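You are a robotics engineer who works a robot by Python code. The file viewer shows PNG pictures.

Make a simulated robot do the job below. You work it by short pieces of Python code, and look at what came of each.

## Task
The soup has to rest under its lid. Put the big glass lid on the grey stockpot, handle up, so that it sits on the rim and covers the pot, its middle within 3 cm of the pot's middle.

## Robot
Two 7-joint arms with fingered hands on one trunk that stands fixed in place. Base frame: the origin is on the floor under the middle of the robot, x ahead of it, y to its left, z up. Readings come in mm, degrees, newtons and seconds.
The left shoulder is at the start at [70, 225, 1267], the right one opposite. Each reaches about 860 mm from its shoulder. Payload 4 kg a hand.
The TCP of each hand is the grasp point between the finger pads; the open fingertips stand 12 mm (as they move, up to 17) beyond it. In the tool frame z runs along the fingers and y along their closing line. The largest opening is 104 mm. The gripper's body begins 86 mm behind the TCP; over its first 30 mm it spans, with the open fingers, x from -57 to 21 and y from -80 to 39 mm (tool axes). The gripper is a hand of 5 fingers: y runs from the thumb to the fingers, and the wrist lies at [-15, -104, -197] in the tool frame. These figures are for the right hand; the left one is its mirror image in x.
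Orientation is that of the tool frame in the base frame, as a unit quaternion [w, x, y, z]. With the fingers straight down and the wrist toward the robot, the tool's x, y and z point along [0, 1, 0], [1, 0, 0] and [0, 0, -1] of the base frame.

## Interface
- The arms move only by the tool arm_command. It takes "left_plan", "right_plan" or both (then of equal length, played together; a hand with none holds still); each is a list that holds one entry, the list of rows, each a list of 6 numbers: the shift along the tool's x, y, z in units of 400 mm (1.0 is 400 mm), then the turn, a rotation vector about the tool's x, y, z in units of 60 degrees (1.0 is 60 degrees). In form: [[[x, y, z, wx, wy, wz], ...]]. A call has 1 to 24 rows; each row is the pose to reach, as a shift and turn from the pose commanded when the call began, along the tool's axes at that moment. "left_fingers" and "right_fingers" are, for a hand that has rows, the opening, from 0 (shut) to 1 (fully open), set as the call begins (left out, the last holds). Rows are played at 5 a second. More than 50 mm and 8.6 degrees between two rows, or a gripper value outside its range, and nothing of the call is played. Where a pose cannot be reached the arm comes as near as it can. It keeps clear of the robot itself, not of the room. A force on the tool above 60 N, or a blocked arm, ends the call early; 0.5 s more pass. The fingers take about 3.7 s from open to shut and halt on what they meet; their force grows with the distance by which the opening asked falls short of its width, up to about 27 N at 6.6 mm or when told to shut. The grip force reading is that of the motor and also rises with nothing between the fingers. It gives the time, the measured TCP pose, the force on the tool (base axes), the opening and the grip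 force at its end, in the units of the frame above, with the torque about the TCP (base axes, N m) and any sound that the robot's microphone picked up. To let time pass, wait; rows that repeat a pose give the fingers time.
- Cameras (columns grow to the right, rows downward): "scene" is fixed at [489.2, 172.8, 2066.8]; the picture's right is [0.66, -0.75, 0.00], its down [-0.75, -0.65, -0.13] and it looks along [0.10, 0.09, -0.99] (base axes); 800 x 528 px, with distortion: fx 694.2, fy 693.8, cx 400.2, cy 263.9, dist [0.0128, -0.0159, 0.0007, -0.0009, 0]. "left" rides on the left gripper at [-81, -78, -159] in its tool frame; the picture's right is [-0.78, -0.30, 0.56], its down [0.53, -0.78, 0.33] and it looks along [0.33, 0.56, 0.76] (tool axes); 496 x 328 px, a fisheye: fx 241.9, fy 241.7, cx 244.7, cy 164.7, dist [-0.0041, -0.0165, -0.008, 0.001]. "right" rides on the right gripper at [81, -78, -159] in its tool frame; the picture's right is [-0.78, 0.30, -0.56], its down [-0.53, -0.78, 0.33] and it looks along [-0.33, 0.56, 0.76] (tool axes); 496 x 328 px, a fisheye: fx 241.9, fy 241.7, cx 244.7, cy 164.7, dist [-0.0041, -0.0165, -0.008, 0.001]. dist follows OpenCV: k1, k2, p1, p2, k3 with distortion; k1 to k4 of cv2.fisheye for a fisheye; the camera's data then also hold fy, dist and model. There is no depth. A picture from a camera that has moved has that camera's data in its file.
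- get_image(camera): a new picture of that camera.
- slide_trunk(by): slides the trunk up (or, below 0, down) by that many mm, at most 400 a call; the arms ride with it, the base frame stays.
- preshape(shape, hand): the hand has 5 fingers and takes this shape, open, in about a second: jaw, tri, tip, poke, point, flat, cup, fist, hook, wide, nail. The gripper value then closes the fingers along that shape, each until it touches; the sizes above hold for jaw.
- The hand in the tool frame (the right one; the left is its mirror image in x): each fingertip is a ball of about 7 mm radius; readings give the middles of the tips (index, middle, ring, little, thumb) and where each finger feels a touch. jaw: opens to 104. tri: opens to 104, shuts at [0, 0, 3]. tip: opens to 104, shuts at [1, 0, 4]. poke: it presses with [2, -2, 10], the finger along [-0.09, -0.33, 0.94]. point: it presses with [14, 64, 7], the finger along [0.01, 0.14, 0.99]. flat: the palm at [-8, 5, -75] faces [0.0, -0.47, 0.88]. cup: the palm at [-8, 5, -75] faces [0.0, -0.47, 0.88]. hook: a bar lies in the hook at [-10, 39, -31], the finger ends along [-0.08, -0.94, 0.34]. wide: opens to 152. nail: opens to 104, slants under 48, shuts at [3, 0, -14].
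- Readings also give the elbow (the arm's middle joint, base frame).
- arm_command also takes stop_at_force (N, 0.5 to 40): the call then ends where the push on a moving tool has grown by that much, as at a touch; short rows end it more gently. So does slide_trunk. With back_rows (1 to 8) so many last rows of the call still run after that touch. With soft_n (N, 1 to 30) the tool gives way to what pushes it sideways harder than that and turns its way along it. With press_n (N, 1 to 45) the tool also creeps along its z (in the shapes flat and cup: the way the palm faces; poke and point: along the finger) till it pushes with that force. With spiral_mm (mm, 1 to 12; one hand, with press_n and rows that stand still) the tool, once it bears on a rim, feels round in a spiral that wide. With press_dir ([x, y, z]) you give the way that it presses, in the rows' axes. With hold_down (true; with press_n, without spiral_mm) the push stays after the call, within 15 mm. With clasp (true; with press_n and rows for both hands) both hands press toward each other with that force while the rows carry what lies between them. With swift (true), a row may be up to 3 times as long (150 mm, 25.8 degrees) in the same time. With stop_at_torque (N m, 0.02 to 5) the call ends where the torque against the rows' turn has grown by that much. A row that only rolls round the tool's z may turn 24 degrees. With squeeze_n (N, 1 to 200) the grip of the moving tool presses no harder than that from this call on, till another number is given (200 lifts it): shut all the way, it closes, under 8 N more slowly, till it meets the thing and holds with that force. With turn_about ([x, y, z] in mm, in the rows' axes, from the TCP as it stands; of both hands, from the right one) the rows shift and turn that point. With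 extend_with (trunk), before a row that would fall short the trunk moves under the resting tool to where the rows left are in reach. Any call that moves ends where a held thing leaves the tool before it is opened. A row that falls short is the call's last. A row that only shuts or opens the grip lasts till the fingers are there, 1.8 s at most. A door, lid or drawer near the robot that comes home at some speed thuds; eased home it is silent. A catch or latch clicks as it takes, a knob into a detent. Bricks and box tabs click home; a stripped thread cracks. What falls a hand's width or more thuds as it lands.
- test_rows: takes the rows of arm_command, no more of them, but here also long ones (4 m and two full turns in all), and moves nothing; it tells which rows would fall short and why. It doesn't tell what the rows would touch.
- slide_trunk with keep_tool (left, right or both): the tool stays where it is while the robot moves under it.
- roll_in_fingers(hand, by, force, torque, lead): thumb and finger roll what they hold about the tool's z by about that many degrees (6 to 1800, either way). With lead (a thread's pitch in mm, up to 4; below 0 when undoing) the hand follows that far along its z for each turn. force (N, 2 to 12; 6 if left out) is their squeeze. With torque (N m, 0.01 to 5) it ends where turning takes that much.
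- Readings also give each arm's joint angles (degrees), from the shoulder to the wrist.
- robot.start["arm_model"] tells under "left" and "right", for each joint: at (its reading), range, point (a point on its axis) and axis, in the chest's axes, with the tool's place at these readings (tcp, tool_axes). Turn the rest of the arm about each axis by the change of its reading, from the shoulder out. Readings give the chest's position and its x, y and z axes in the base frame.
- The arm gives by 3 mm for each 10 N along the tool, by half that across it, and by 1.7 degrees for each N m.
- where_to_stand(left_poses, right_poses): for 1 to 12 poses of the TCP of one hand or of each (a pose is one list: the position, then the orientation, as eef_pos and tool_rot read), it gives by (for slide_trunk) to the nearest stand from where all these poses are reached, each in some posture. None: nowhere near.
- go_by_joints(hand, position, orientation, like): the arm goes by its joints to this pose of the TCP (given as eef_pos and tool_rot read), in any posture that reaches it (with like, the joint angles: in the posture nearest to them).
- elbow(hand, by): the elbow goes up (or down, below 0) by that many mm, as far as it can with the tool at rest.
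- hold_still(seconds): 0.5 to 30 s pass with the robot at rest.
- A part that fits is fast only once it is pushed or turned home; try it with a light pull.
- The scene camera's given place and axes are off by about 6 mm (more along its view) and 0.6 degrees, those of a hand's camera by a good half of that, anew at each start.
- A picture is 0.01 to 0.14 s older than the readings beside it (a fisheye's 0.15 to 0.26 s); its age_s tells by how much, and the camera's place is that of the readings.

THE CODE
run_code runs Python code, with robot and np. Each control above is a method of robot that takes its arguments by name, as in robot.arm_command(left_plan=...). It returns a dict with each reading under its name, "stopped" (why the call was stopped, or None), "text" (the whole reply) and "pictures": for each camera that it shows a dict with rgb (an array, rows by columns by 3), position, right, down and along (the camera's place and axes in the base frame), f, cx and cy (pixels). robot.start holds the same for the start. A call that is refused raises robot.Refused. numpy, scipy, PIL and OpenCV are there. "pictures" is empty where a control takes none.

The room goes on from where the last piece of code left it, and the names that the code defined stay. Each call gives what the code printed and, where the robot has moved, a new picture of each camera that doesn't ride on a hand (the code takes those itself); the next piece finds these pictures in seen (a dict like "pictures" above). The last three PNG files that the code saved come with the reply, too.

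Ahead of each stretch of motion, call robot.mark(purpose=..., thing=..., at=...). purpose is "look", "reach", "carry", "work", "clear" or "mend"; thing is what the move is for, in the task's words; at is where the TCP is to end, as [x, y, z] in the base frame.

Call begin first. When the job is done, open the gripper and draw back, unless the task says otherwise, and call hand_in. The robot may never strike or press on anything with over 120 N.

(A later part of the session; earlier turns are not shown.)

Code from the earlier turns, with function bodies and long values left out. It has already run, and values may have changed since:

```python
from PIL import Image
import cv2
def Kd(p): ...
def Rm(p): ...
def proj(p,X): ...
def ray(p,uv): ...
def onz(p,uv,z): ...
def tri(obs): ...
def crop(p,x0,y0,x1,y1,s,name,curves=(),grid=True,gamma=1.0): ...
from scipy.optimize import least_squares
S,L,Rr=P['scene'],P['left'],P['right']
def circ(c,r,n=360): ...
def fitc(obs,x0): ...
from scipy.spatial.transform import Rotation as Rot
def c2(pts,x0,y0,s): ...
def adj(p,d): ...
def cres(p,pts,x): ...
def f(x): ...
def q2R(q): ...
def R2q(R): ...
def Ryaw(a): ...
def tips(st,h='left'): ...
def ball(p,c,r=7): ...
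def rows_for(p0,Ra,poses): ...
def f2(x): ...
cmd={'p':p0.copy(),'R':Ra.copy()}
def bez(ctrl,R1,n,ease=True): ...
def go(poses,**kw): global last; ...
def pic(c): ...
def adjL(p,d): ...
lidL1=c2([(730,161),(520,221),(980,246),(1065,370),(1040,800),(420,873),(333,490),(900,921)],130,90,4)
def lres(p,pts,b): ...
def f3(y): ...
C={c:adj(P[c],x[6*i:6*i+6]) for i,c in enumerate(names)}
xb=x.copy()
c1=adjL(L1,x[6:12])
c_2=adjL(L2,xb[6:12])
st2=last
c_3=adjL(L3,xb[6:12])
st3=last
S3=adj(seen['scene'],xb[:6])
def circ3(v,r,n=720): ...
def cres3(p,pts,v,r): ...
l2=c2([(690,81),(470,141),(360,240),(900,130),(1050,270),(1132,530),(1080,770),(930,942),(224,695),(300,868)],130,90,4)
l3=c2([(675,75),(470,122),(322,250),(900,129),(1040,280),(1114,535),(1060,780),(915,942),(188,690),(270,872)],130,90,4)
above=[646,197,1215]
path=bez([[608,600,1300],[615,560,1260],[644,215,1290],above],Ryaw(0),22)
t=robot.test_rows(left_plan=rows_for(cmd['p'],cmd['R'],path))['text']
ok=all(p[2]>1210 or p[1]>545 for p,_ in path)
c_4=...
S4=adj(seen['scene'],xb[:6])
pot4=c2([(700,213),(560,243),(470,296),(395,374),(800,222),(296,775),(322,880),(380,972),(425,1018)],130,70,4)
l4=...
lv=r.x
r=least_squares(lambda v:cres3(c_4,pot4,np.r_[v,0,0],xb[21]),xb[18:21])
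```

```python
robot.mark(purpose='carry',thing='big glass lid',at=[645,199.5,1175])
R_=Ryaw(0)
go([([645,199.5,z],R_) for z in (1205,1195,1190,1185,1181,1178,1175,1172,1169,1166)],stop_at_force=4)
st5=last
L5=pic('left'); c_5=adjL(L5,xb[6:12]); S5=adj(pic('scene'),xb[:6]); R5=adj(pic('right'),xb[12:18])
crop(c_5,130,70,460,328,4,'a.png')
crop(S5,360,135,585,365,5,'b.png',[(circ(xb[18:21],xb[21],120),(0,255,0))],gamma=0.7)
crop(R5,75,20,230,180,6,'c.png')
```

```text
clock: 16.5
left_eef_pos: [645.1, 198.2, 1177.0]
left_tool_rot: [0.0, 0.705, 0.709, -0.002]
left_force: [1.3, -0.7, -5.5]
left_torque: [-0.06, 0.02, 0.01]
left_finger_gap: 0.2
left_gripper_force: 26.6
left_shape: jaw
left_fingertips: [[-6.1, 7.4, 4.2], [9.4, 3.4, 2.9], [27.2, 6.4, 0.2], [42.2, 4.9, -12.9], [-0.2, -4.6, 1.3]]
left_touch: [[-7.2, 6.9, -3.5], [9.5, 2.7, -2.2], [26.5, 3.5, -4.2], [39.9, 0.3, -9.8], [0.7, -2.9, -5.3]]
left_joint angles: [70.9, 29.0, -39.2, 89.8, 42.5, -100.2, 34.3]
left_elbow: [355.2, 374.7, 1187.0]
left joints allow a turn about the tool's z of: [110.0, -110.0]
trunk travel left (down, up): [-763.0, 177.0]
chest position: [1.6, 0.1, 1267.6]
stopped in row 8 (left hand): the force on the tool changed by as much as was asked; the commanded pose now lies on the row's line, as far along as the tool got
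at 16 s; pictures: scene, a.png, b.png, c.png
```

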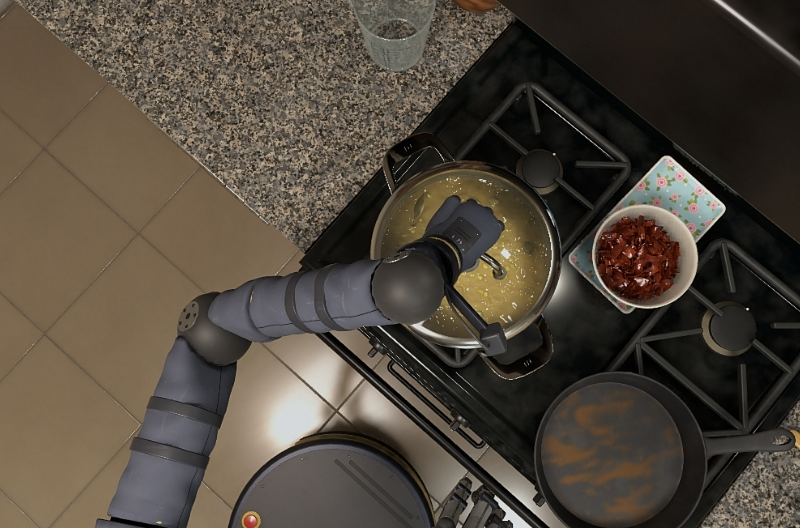

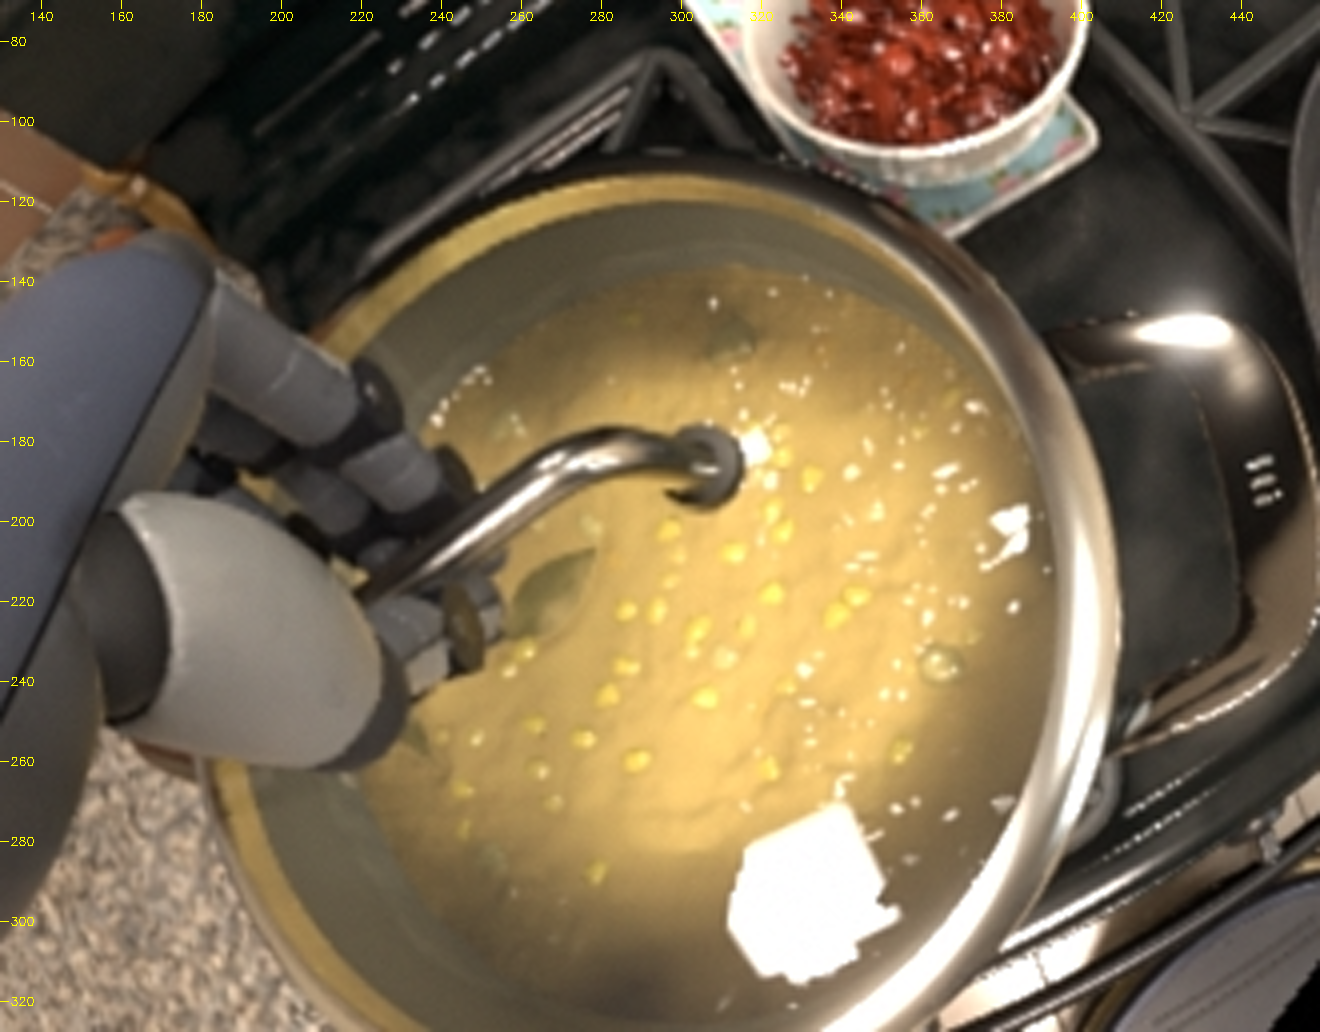

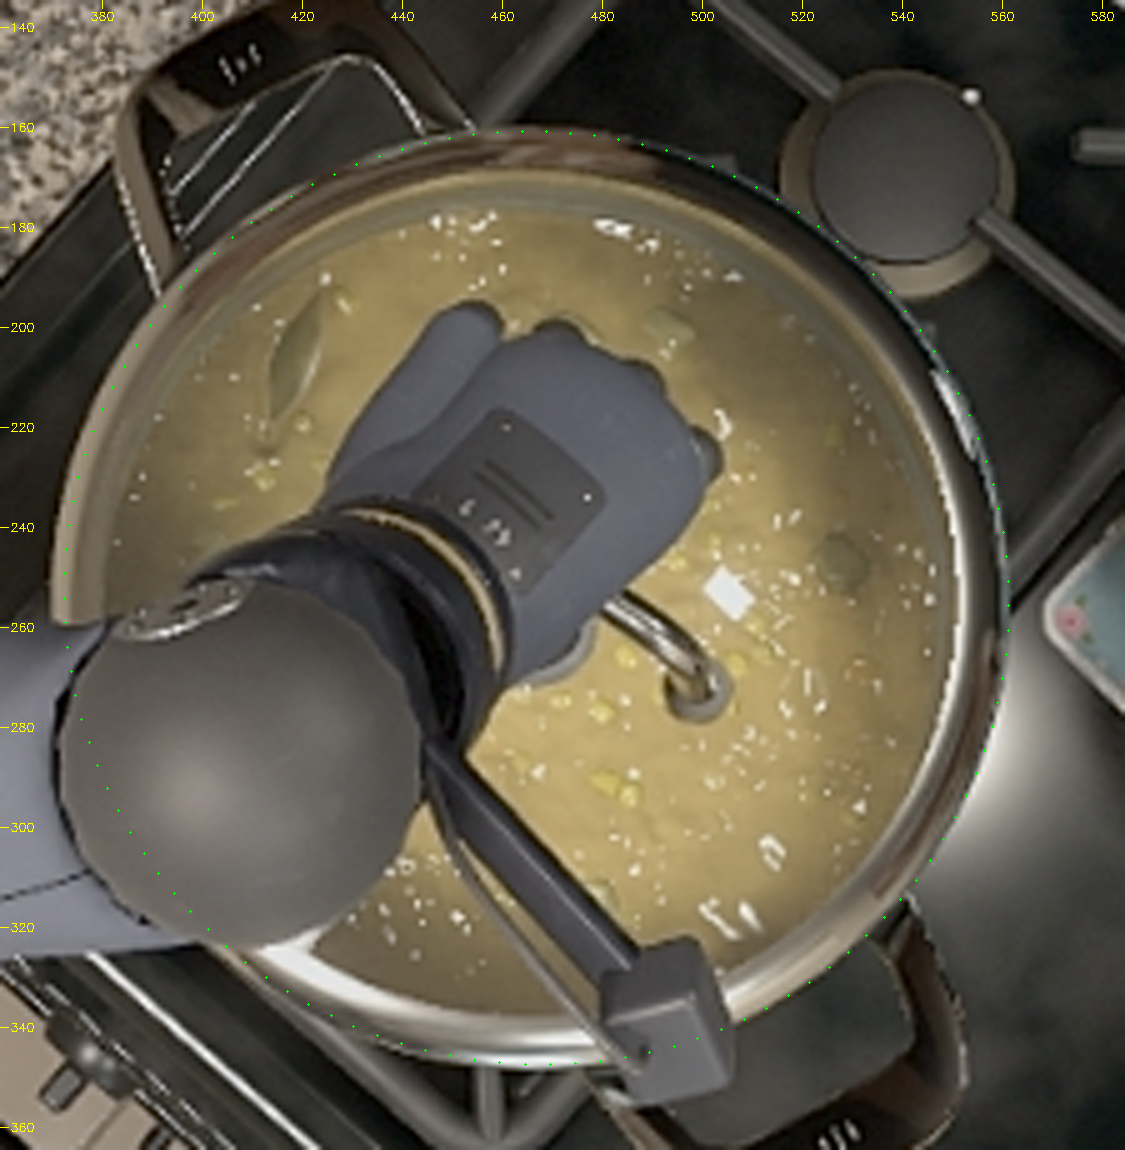

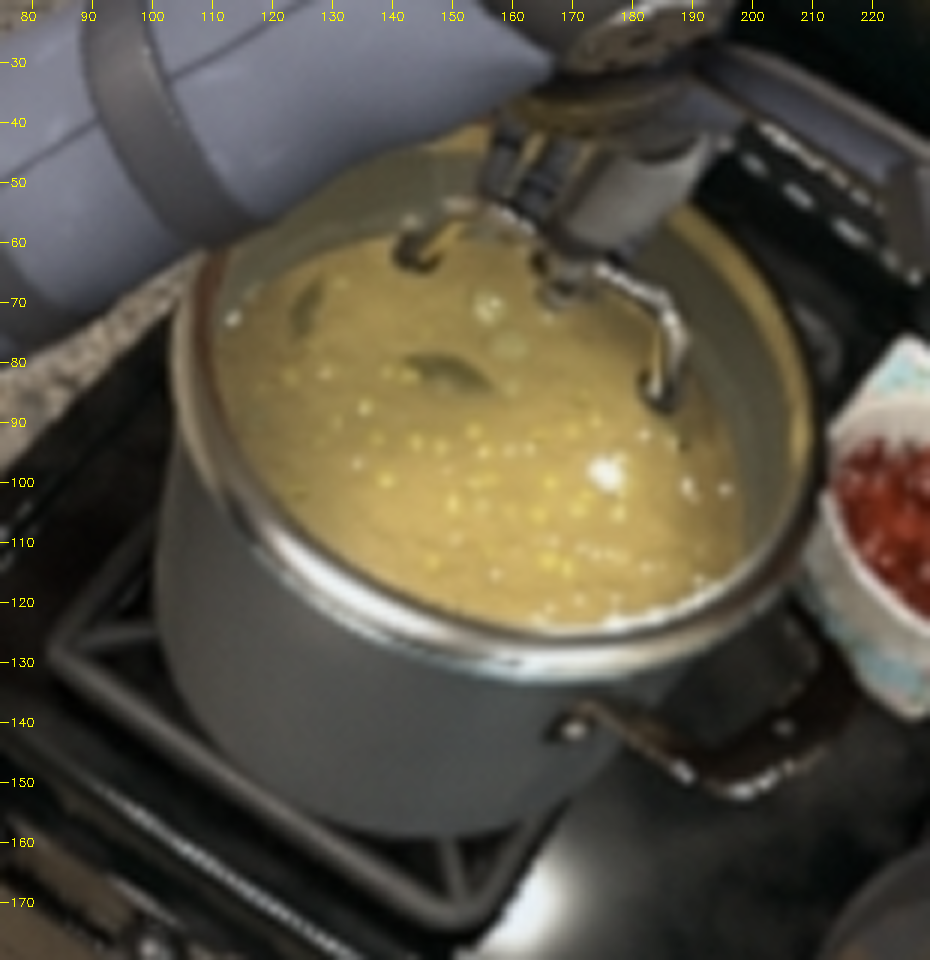

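```python
b=cmd['p'].copy()
robot.mark(purpose='carry',thing='big glass lid',at=list(b+[2,-1,-3.5]))
go([(b+[1.5,-0.7,-2],cmd['R']),(b+[2,-1,-3.5],cmd['R'])])
R6=adj(pic('right'),xb[12:18]); crop(R6,75,20,230,180,6,'c.png')
```

```text
clock: 17.3
left_eef_pos: [647.5, 197.5, 1175.2]
left_tool_rot: [0.0, 0.705, 0.709, -0.002]
left_force: [2.1, -0.1, -1.4]
left_torque: [-0.01, 0.04, 0.01]
left_finger_gap: 0.2
left_gripper_force: 26.8
left_shape: jaw
left_fingertips: [[-6.1, 7.4, 4.2], [9.4, 3.4, 2.9], [27.2, 6.4, 0.2], [42.2, 4.9, -12.9], [-0.2, -4.6, 1.3]]
left_touch: [[-7.7, 7.4, -4.1], [9.2, 3.4, -1.9], [27.3, 1.8, -3.6], [39.7, 2.0, -10.3], [0.7, -2.7, -5.1]]
left_joint angles: [70.7, 28.9, -39.3, 89.4, 42.2, -99.8, 34.1]
left_elbow: [352.3, 373.1, 1187.2]
left joints allow a turn about the tool's z of: [110.0, -110.0]
trunk travel left (down, up): [-763.0, 177.0]
chest position: [1.3, -0.0, 1267.7]
at 17 s; pictures: scene, c.png
```

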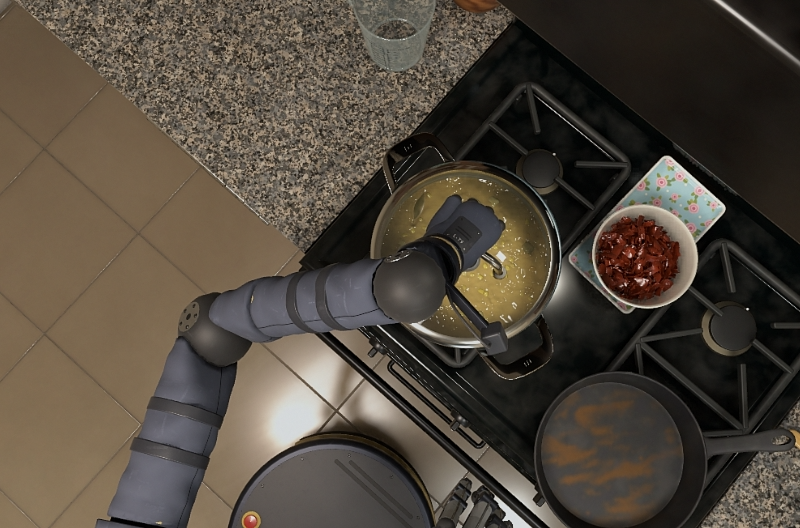

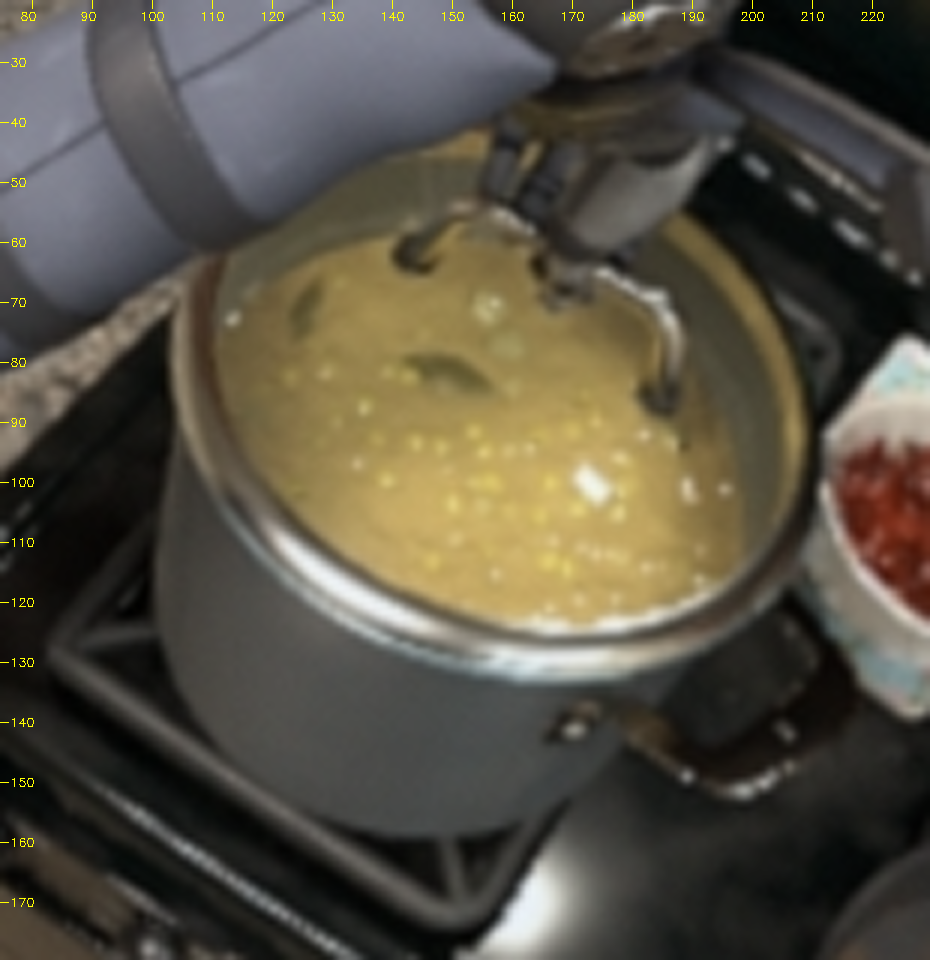

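```python
robot.mark(purpose='clear',thing='big glass lid',at=list(cmd['p']))
go([(cmd['p'],cmd['R'])],left_fingers=0.45)
L7=pic('left'); c_7=adjL(L7,xb[6:12]); S7=adj(pic('scene'),xb[:6]); R7=adj(pic('right'),xb[12:18])
crop(c_7,130,70,460,328,4,'a.png')
crop(S7,360,135,585,365,5,'b.png',[(circ(xb[18:21],xb[21],120),(0,255,0))],gamma=0.7)
crop(R7,75,20,230,180,6,'c.png')
```

```text
clock: 19.8
left_eef_pos: [645.5, 198.7, 1174.5]
left_tool_rot: [-0.001, 0.705, 0.709, -0.001]
left_force: [-0.7, 0.2, 0.6]
left_mean force: [0.5, -0.19, -0.73]
left_torque: [0.0, 0.03, 0.01]
left_finger_gap: 46.1
left_gripper_force: 0.1
left_shape: jaw
left_fingertips: [[-6.5, 31.1, 4.2], [10.6, 30.0, 4.1], [28.0, 31.2, 0.2], [43.3, 32.9, -13.0], [-0.5, -31.1, 3.3]]
left_joint angles: [70.6, 28.9, -39.3, 89.4, 42.2, -99.7, 34.0]
left_elbow: [352.6, 374.7, 1186.2]
left joints allow a turn about the tool's z of: [110.0, -110.0]
trunk travel left (down, up): [-763.0, 177.0]
chest position: [1.1, -0.1, 1268.8]
at 20 s; pictures: scene, a.png, b.png, c.png
```

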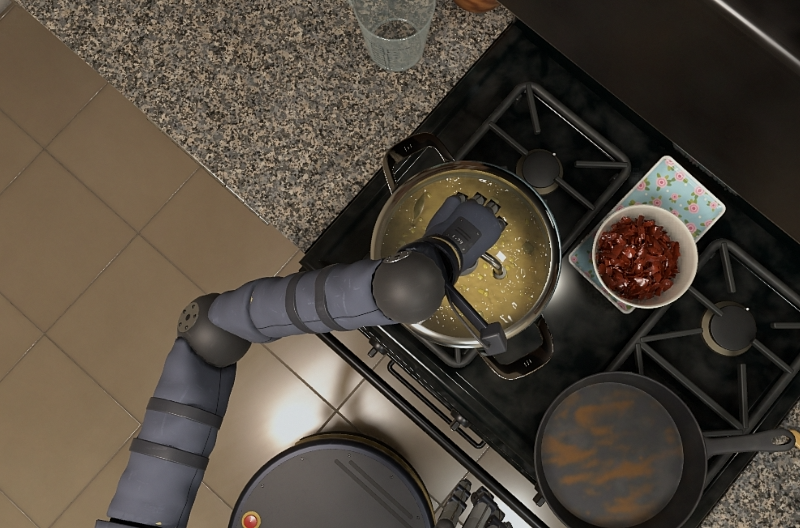

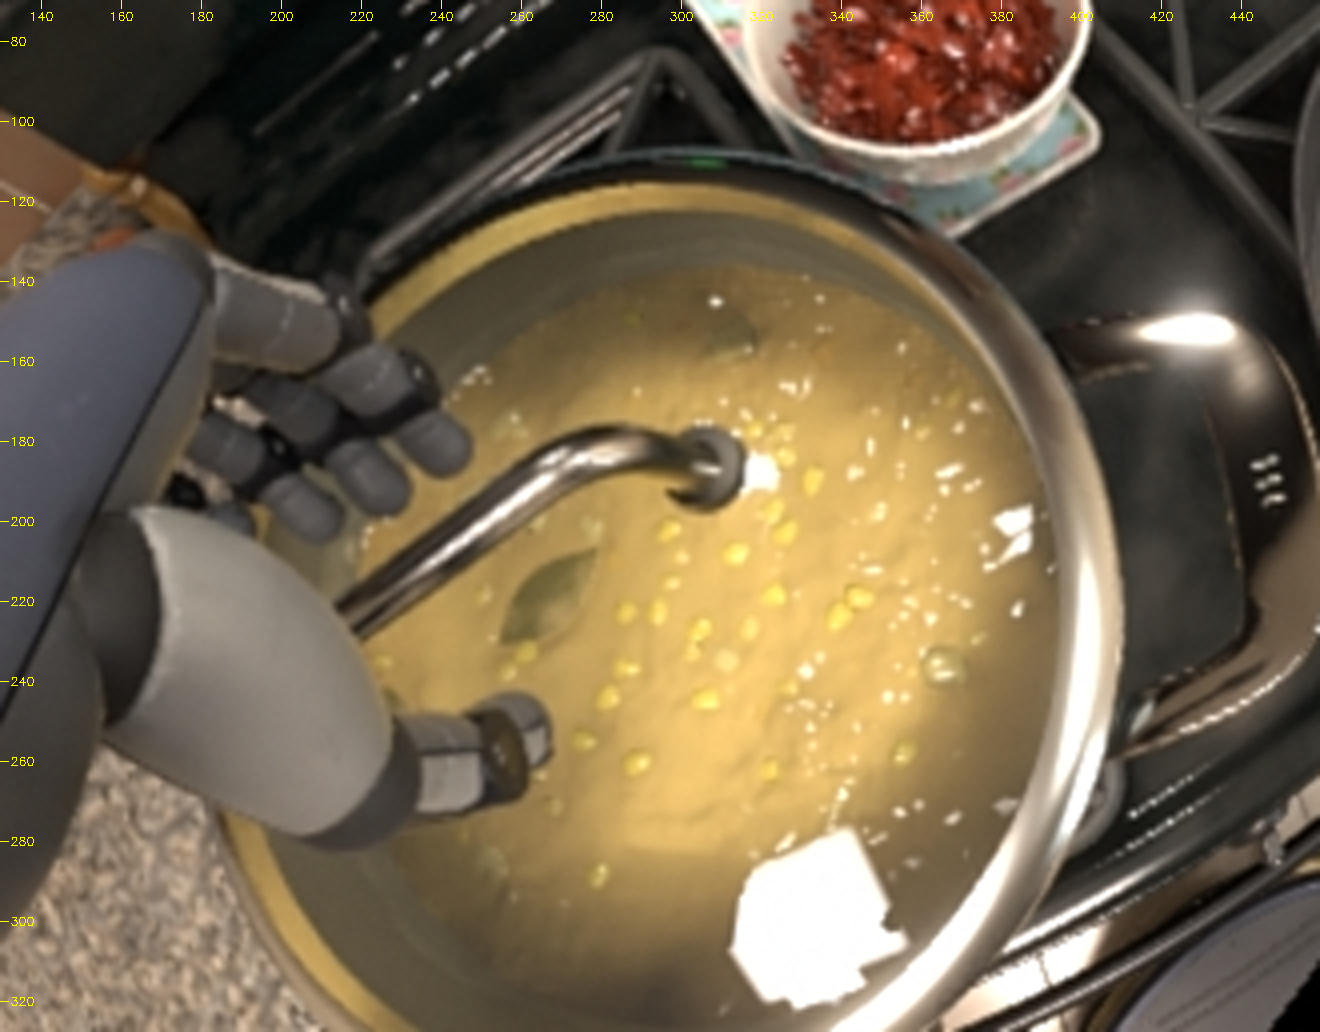

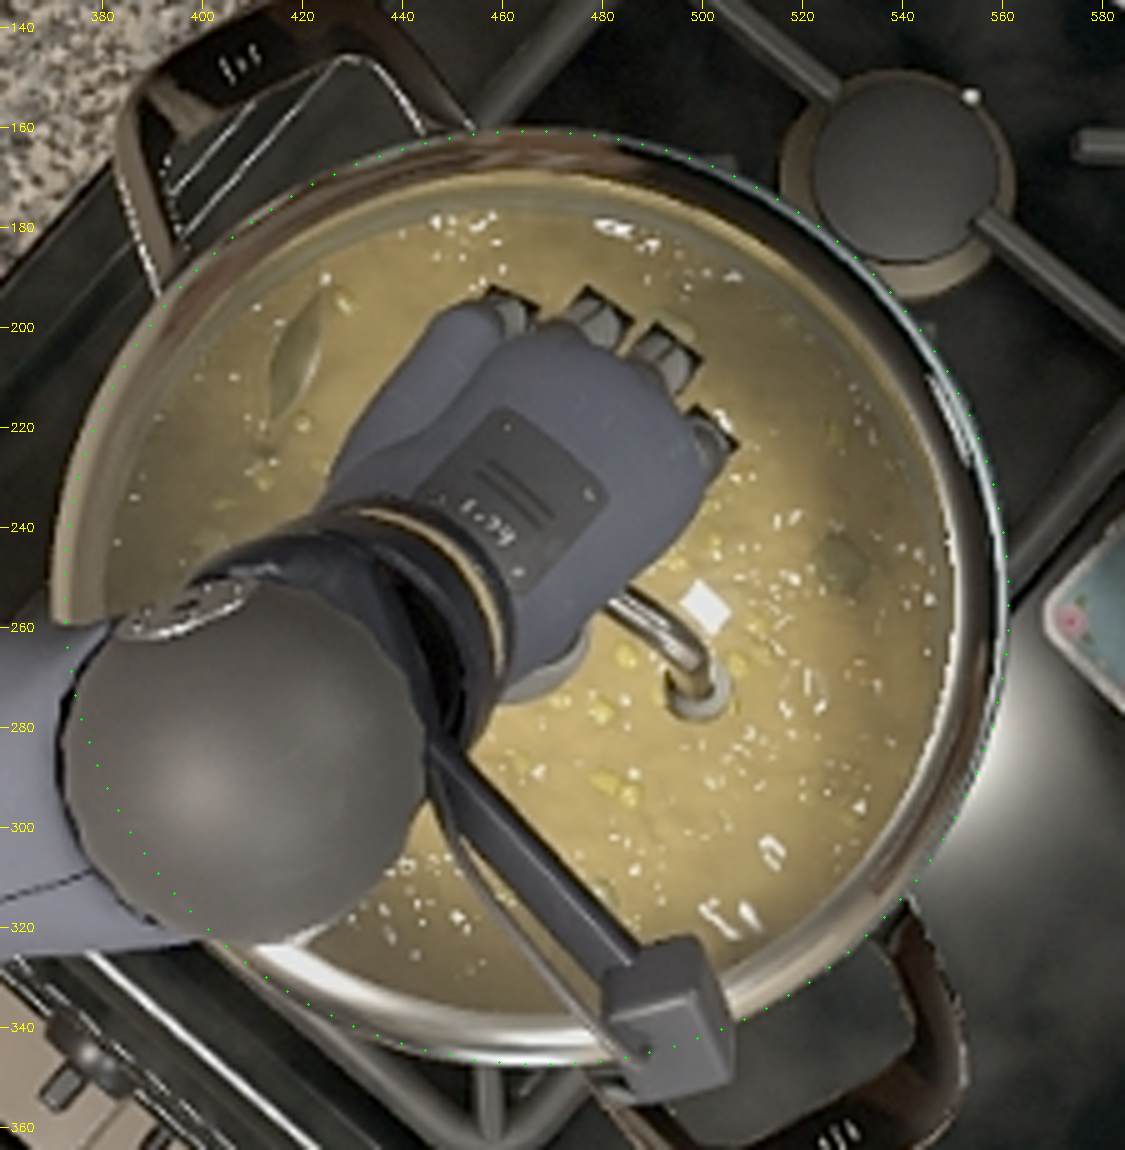

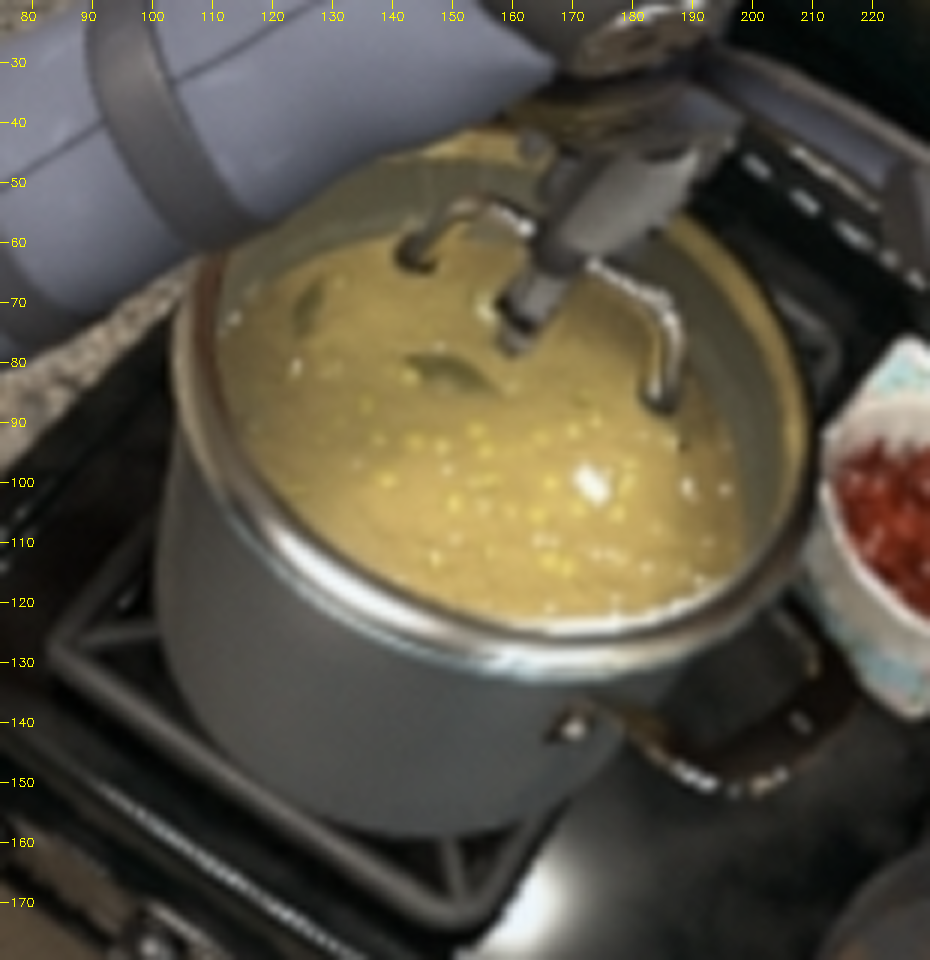

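```python
l7=c2([(690,156),(470,212),(900,213),(1045,350),(1124,620),(1066,860),(915,1026),(222,835),(280,952)],130,70,4)
s7=c2([(50,590),(160,295),(530,128),(997,580),(530,1063),(870,930),(300,1000),(850,258)],360,135,5)
for rr in (xb[25],128):
    r=least_squares(lambda v:cres3(c_7,l7,v,rr),[646,200,1122,0,0]); print('hand',r.x,r.fun)
    r=least_squares(lambda v:np.r_[cres3(c_7,l7,v,rr),cres3(S7,s7,v,rr)*2],[646,200,1122,0,0]); print('both',r.x,r.fun)
r=least_squares(lambda v:cres3(c1,lidL1,v,xb[25]),[610,600,922,0,0]); print('on counter',r.x,r.fun)
print('foot',tri([(c_7,c2([(706,468)],130,70,4)[0]),(S7,c2([(698,686)],360,135,5)[0]),(R7,c2([(660,395)],75,20,6)[0])]))
a=np.mean([pic('right')['rgb'] for _ in range(4)],0).astype(np.uint8)
Image.fromarray(np.vstack([cv2.resize(i[85:145,98:218],None,fx=10,fy=10,interpolation=cv2.INTER_LANCZOS4) for i in (Rr['rgb'],a)])).save('a.png')
```

```text
hand [ 646.88  199.17 1118.13    3.51   -1.42] [ 0.18 -0.06  0.02 -0.22 -0.2   0.87 -0.68 -0.39  0.47]
both [ 644.58  203.06 1122.25   -0.13   -1.41] [-0.86 -1.18  0.2   1.01  0.89  0.42 -2.85 -0.6  -0.69  2.84  2.07  1.22 -0.12  0.59  3.48 -0.64  0.61]
hand [ 646.27  198.46 1119.91    3.51   -1.42] [ 0.18 -0.06  0.02 -0.22 -0.2   0.87 -0.68 -0.39  0.47]
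both [ 643.73  202.87 1125.08   -0.32   -2.02] [-1.53 -2.39  0.14  1.29  1.22  0.57 -2.88 -1.25 -1.16  3.74  3.3   2.4   0.81  1.13  4.3  -0.19  1.59]
on counter [609.08 598.13 923.55   1.07  -0.97] [-0.58  0.63  0.96 -1.11  1.39  0.45 -0.54 -1.22]
foot (array([ 652.93,  149.93, 1140.51]), [array([1.6, 1.6]), array([ 0.9, -0.4]), array([-0.2, -0.6])])
at 20 s; pictures: a.png
```

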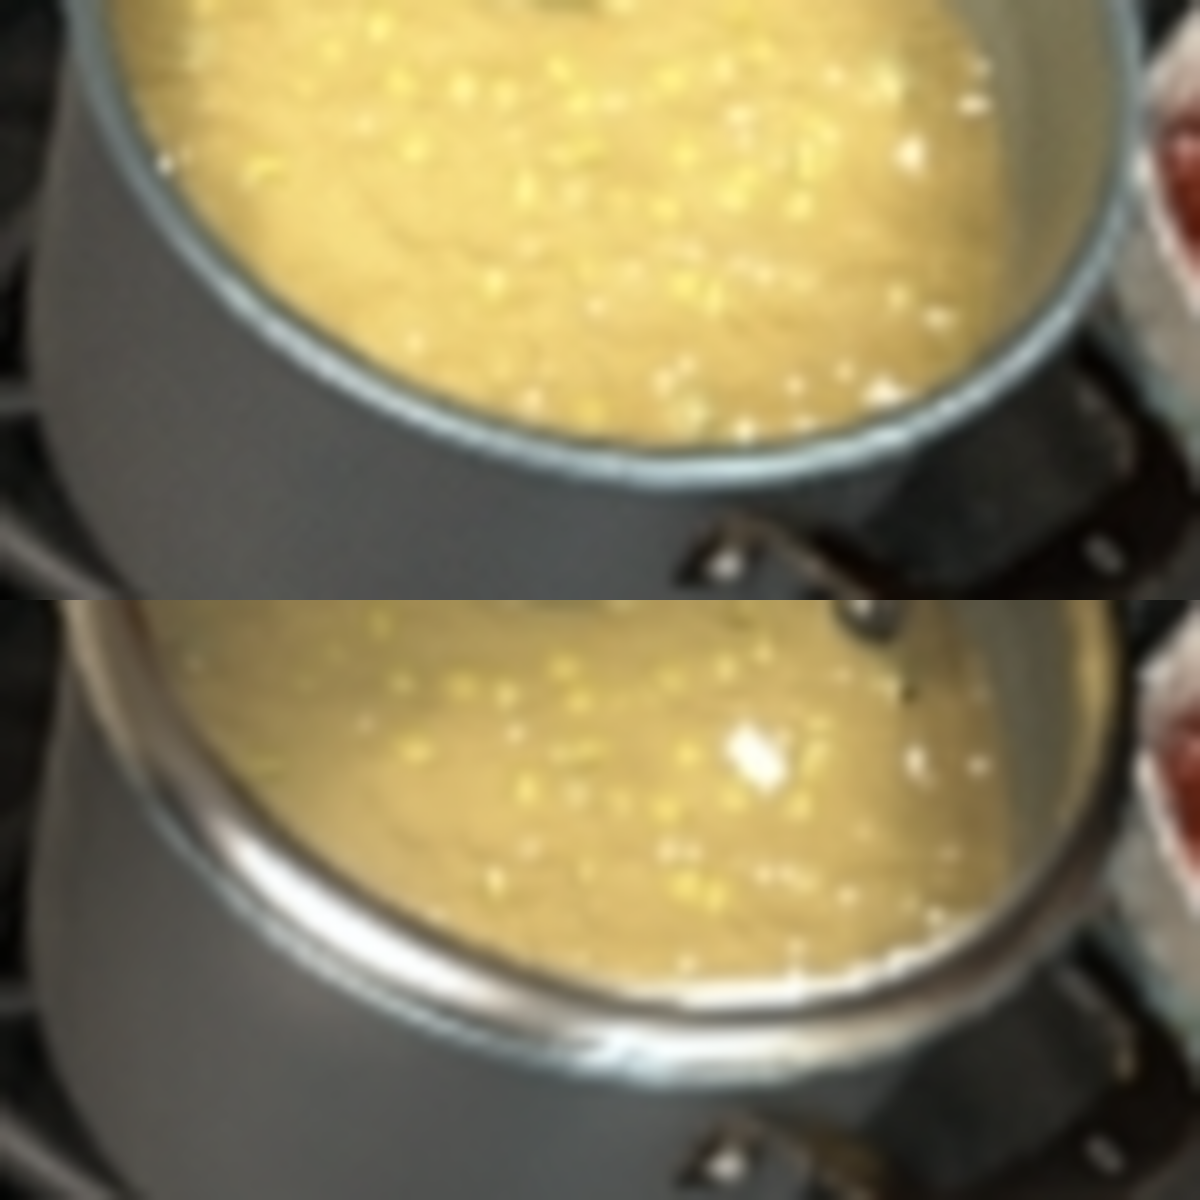

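```python
end=[500,400,1290]
path=bez([[646,198,1285],[600,270,1290],end],Ryaw(0),11)
t=robot.test_rows(left_plan=rows_for(cmd['p'],cmd['R'],path))['text']; print(t)
if t.startswith('every row'):
    robot.mark(purpose='clear',thing='big glass lid',at=end)
    go(path,left_fingers=1.0)
    c_8=adjL(pic('left'),xb[6:12]); S8=adj(pic('scene'),xb[:6]); R8=adj(pic('right'),xb[12:18])
    crop(c_8,250,0,496,200,5,'a.png')
    crop(S8,360,135,585,365,5,'b.png',[(circ(xb[18:21],xb[21],120),(0,255,0))],gamma=0.7)
    crop(R8,75,20,230,180,6,'c.png')
```

```text
every row is in reach
left fingertips at the last pose, as now bent (base frame): [[532.0, 395.0, 1287.0], [531.0, 412.0, 1287.0], [532.0, 429.0, 1291.0], [534.0, 444.0, 1303.0], [470.0, 401.0, 1287.0]]
clock: 22.4
left_eef_pos: [500.4, 402.4, 1289.2]
left_tool_rot: [0.0, 0.709, 0.705, 0.004]
left_force: [0.0, 0.4, -0.7]
left_torque: [-0.01, -0.04, 0.0]
left_finger_gap: 97.0
left_gripper_force: 0.0
left_shape: jaw
left_fingertips: [[-5.7, 57.0, 2.9], [10.8, 58.5, 4.2], [28.5, 59.2, -0.4], [43.1, 57.2, -19.2], [-1.2, -58.7, 2.3]]
left_joint angles: [81.1, 67.3, -35.6, 101.7, 75.9, -103.2, 24.2]
left_elbow: [211.6, 525.8, 1263.0]
left joints allow a turn about the tool's z of: [90.0, -120.0]
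trunk travel left (down, up): [-763.0, 177.0]
chest position: [-0.4, 0.9, 1267.4]
at 23 s; pictures: scene, a.png, b.png, c.png
```

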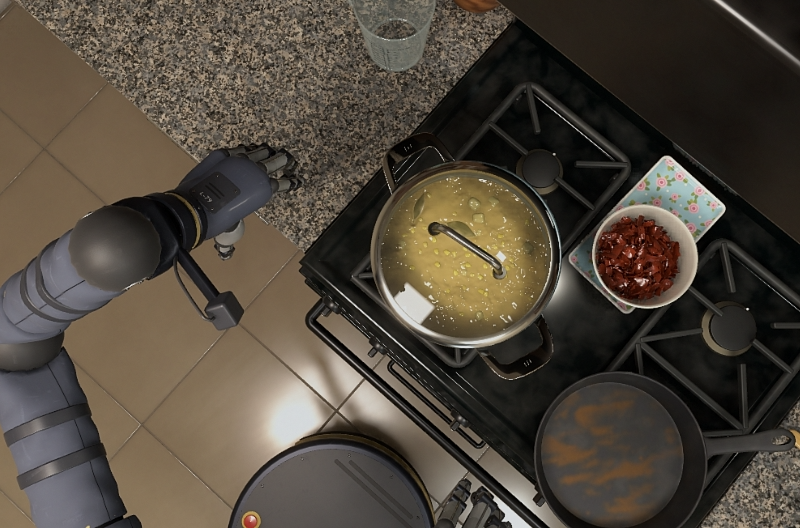

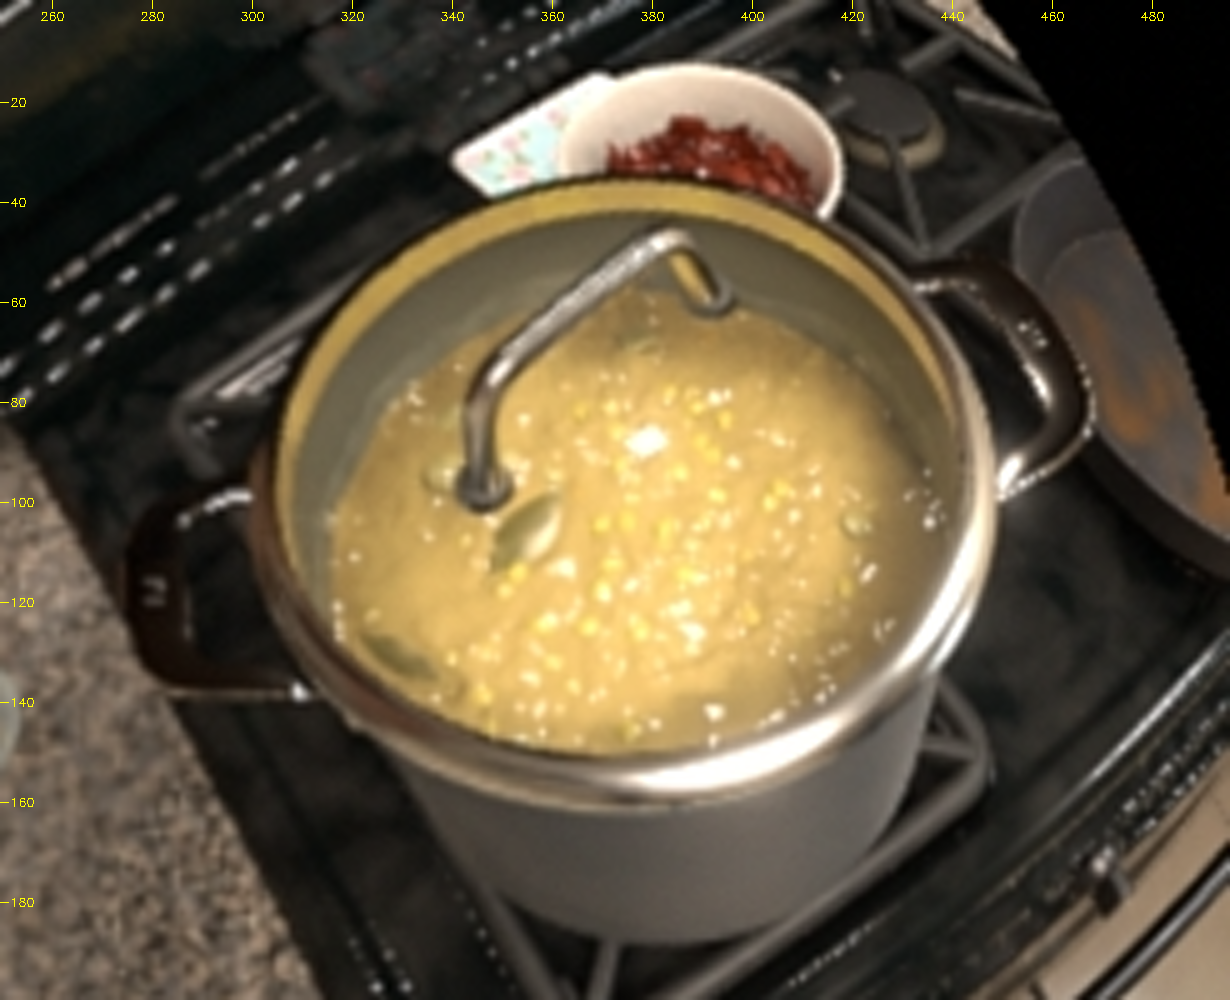

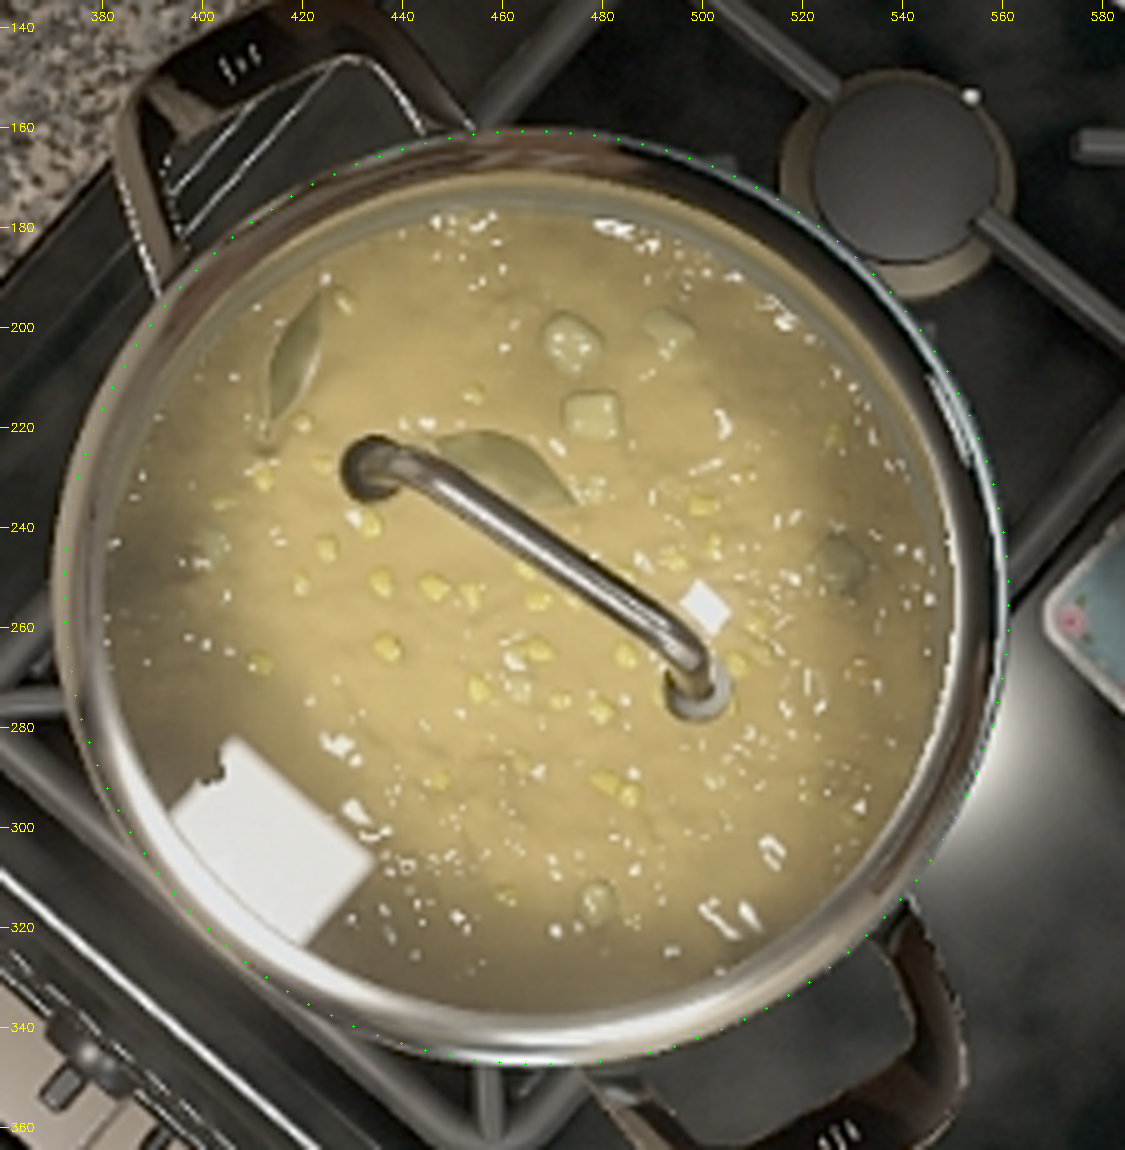

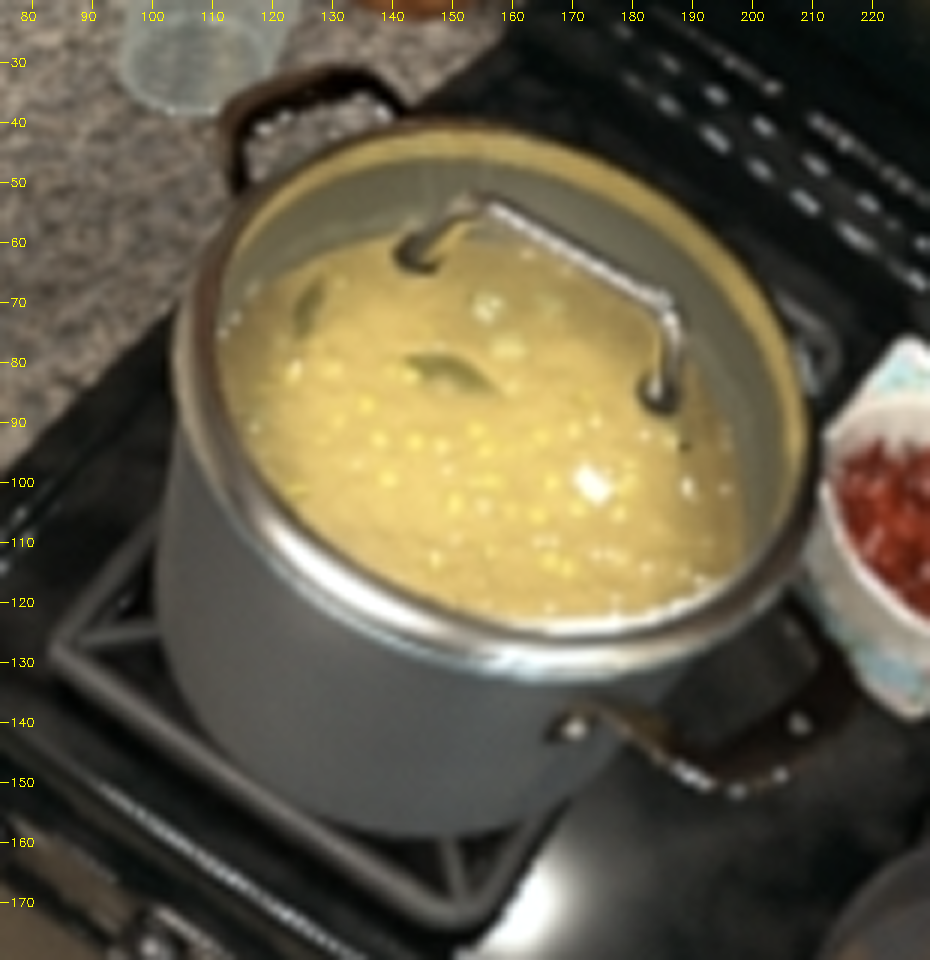

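Request:
hand_in()

```text
Handed in.
```

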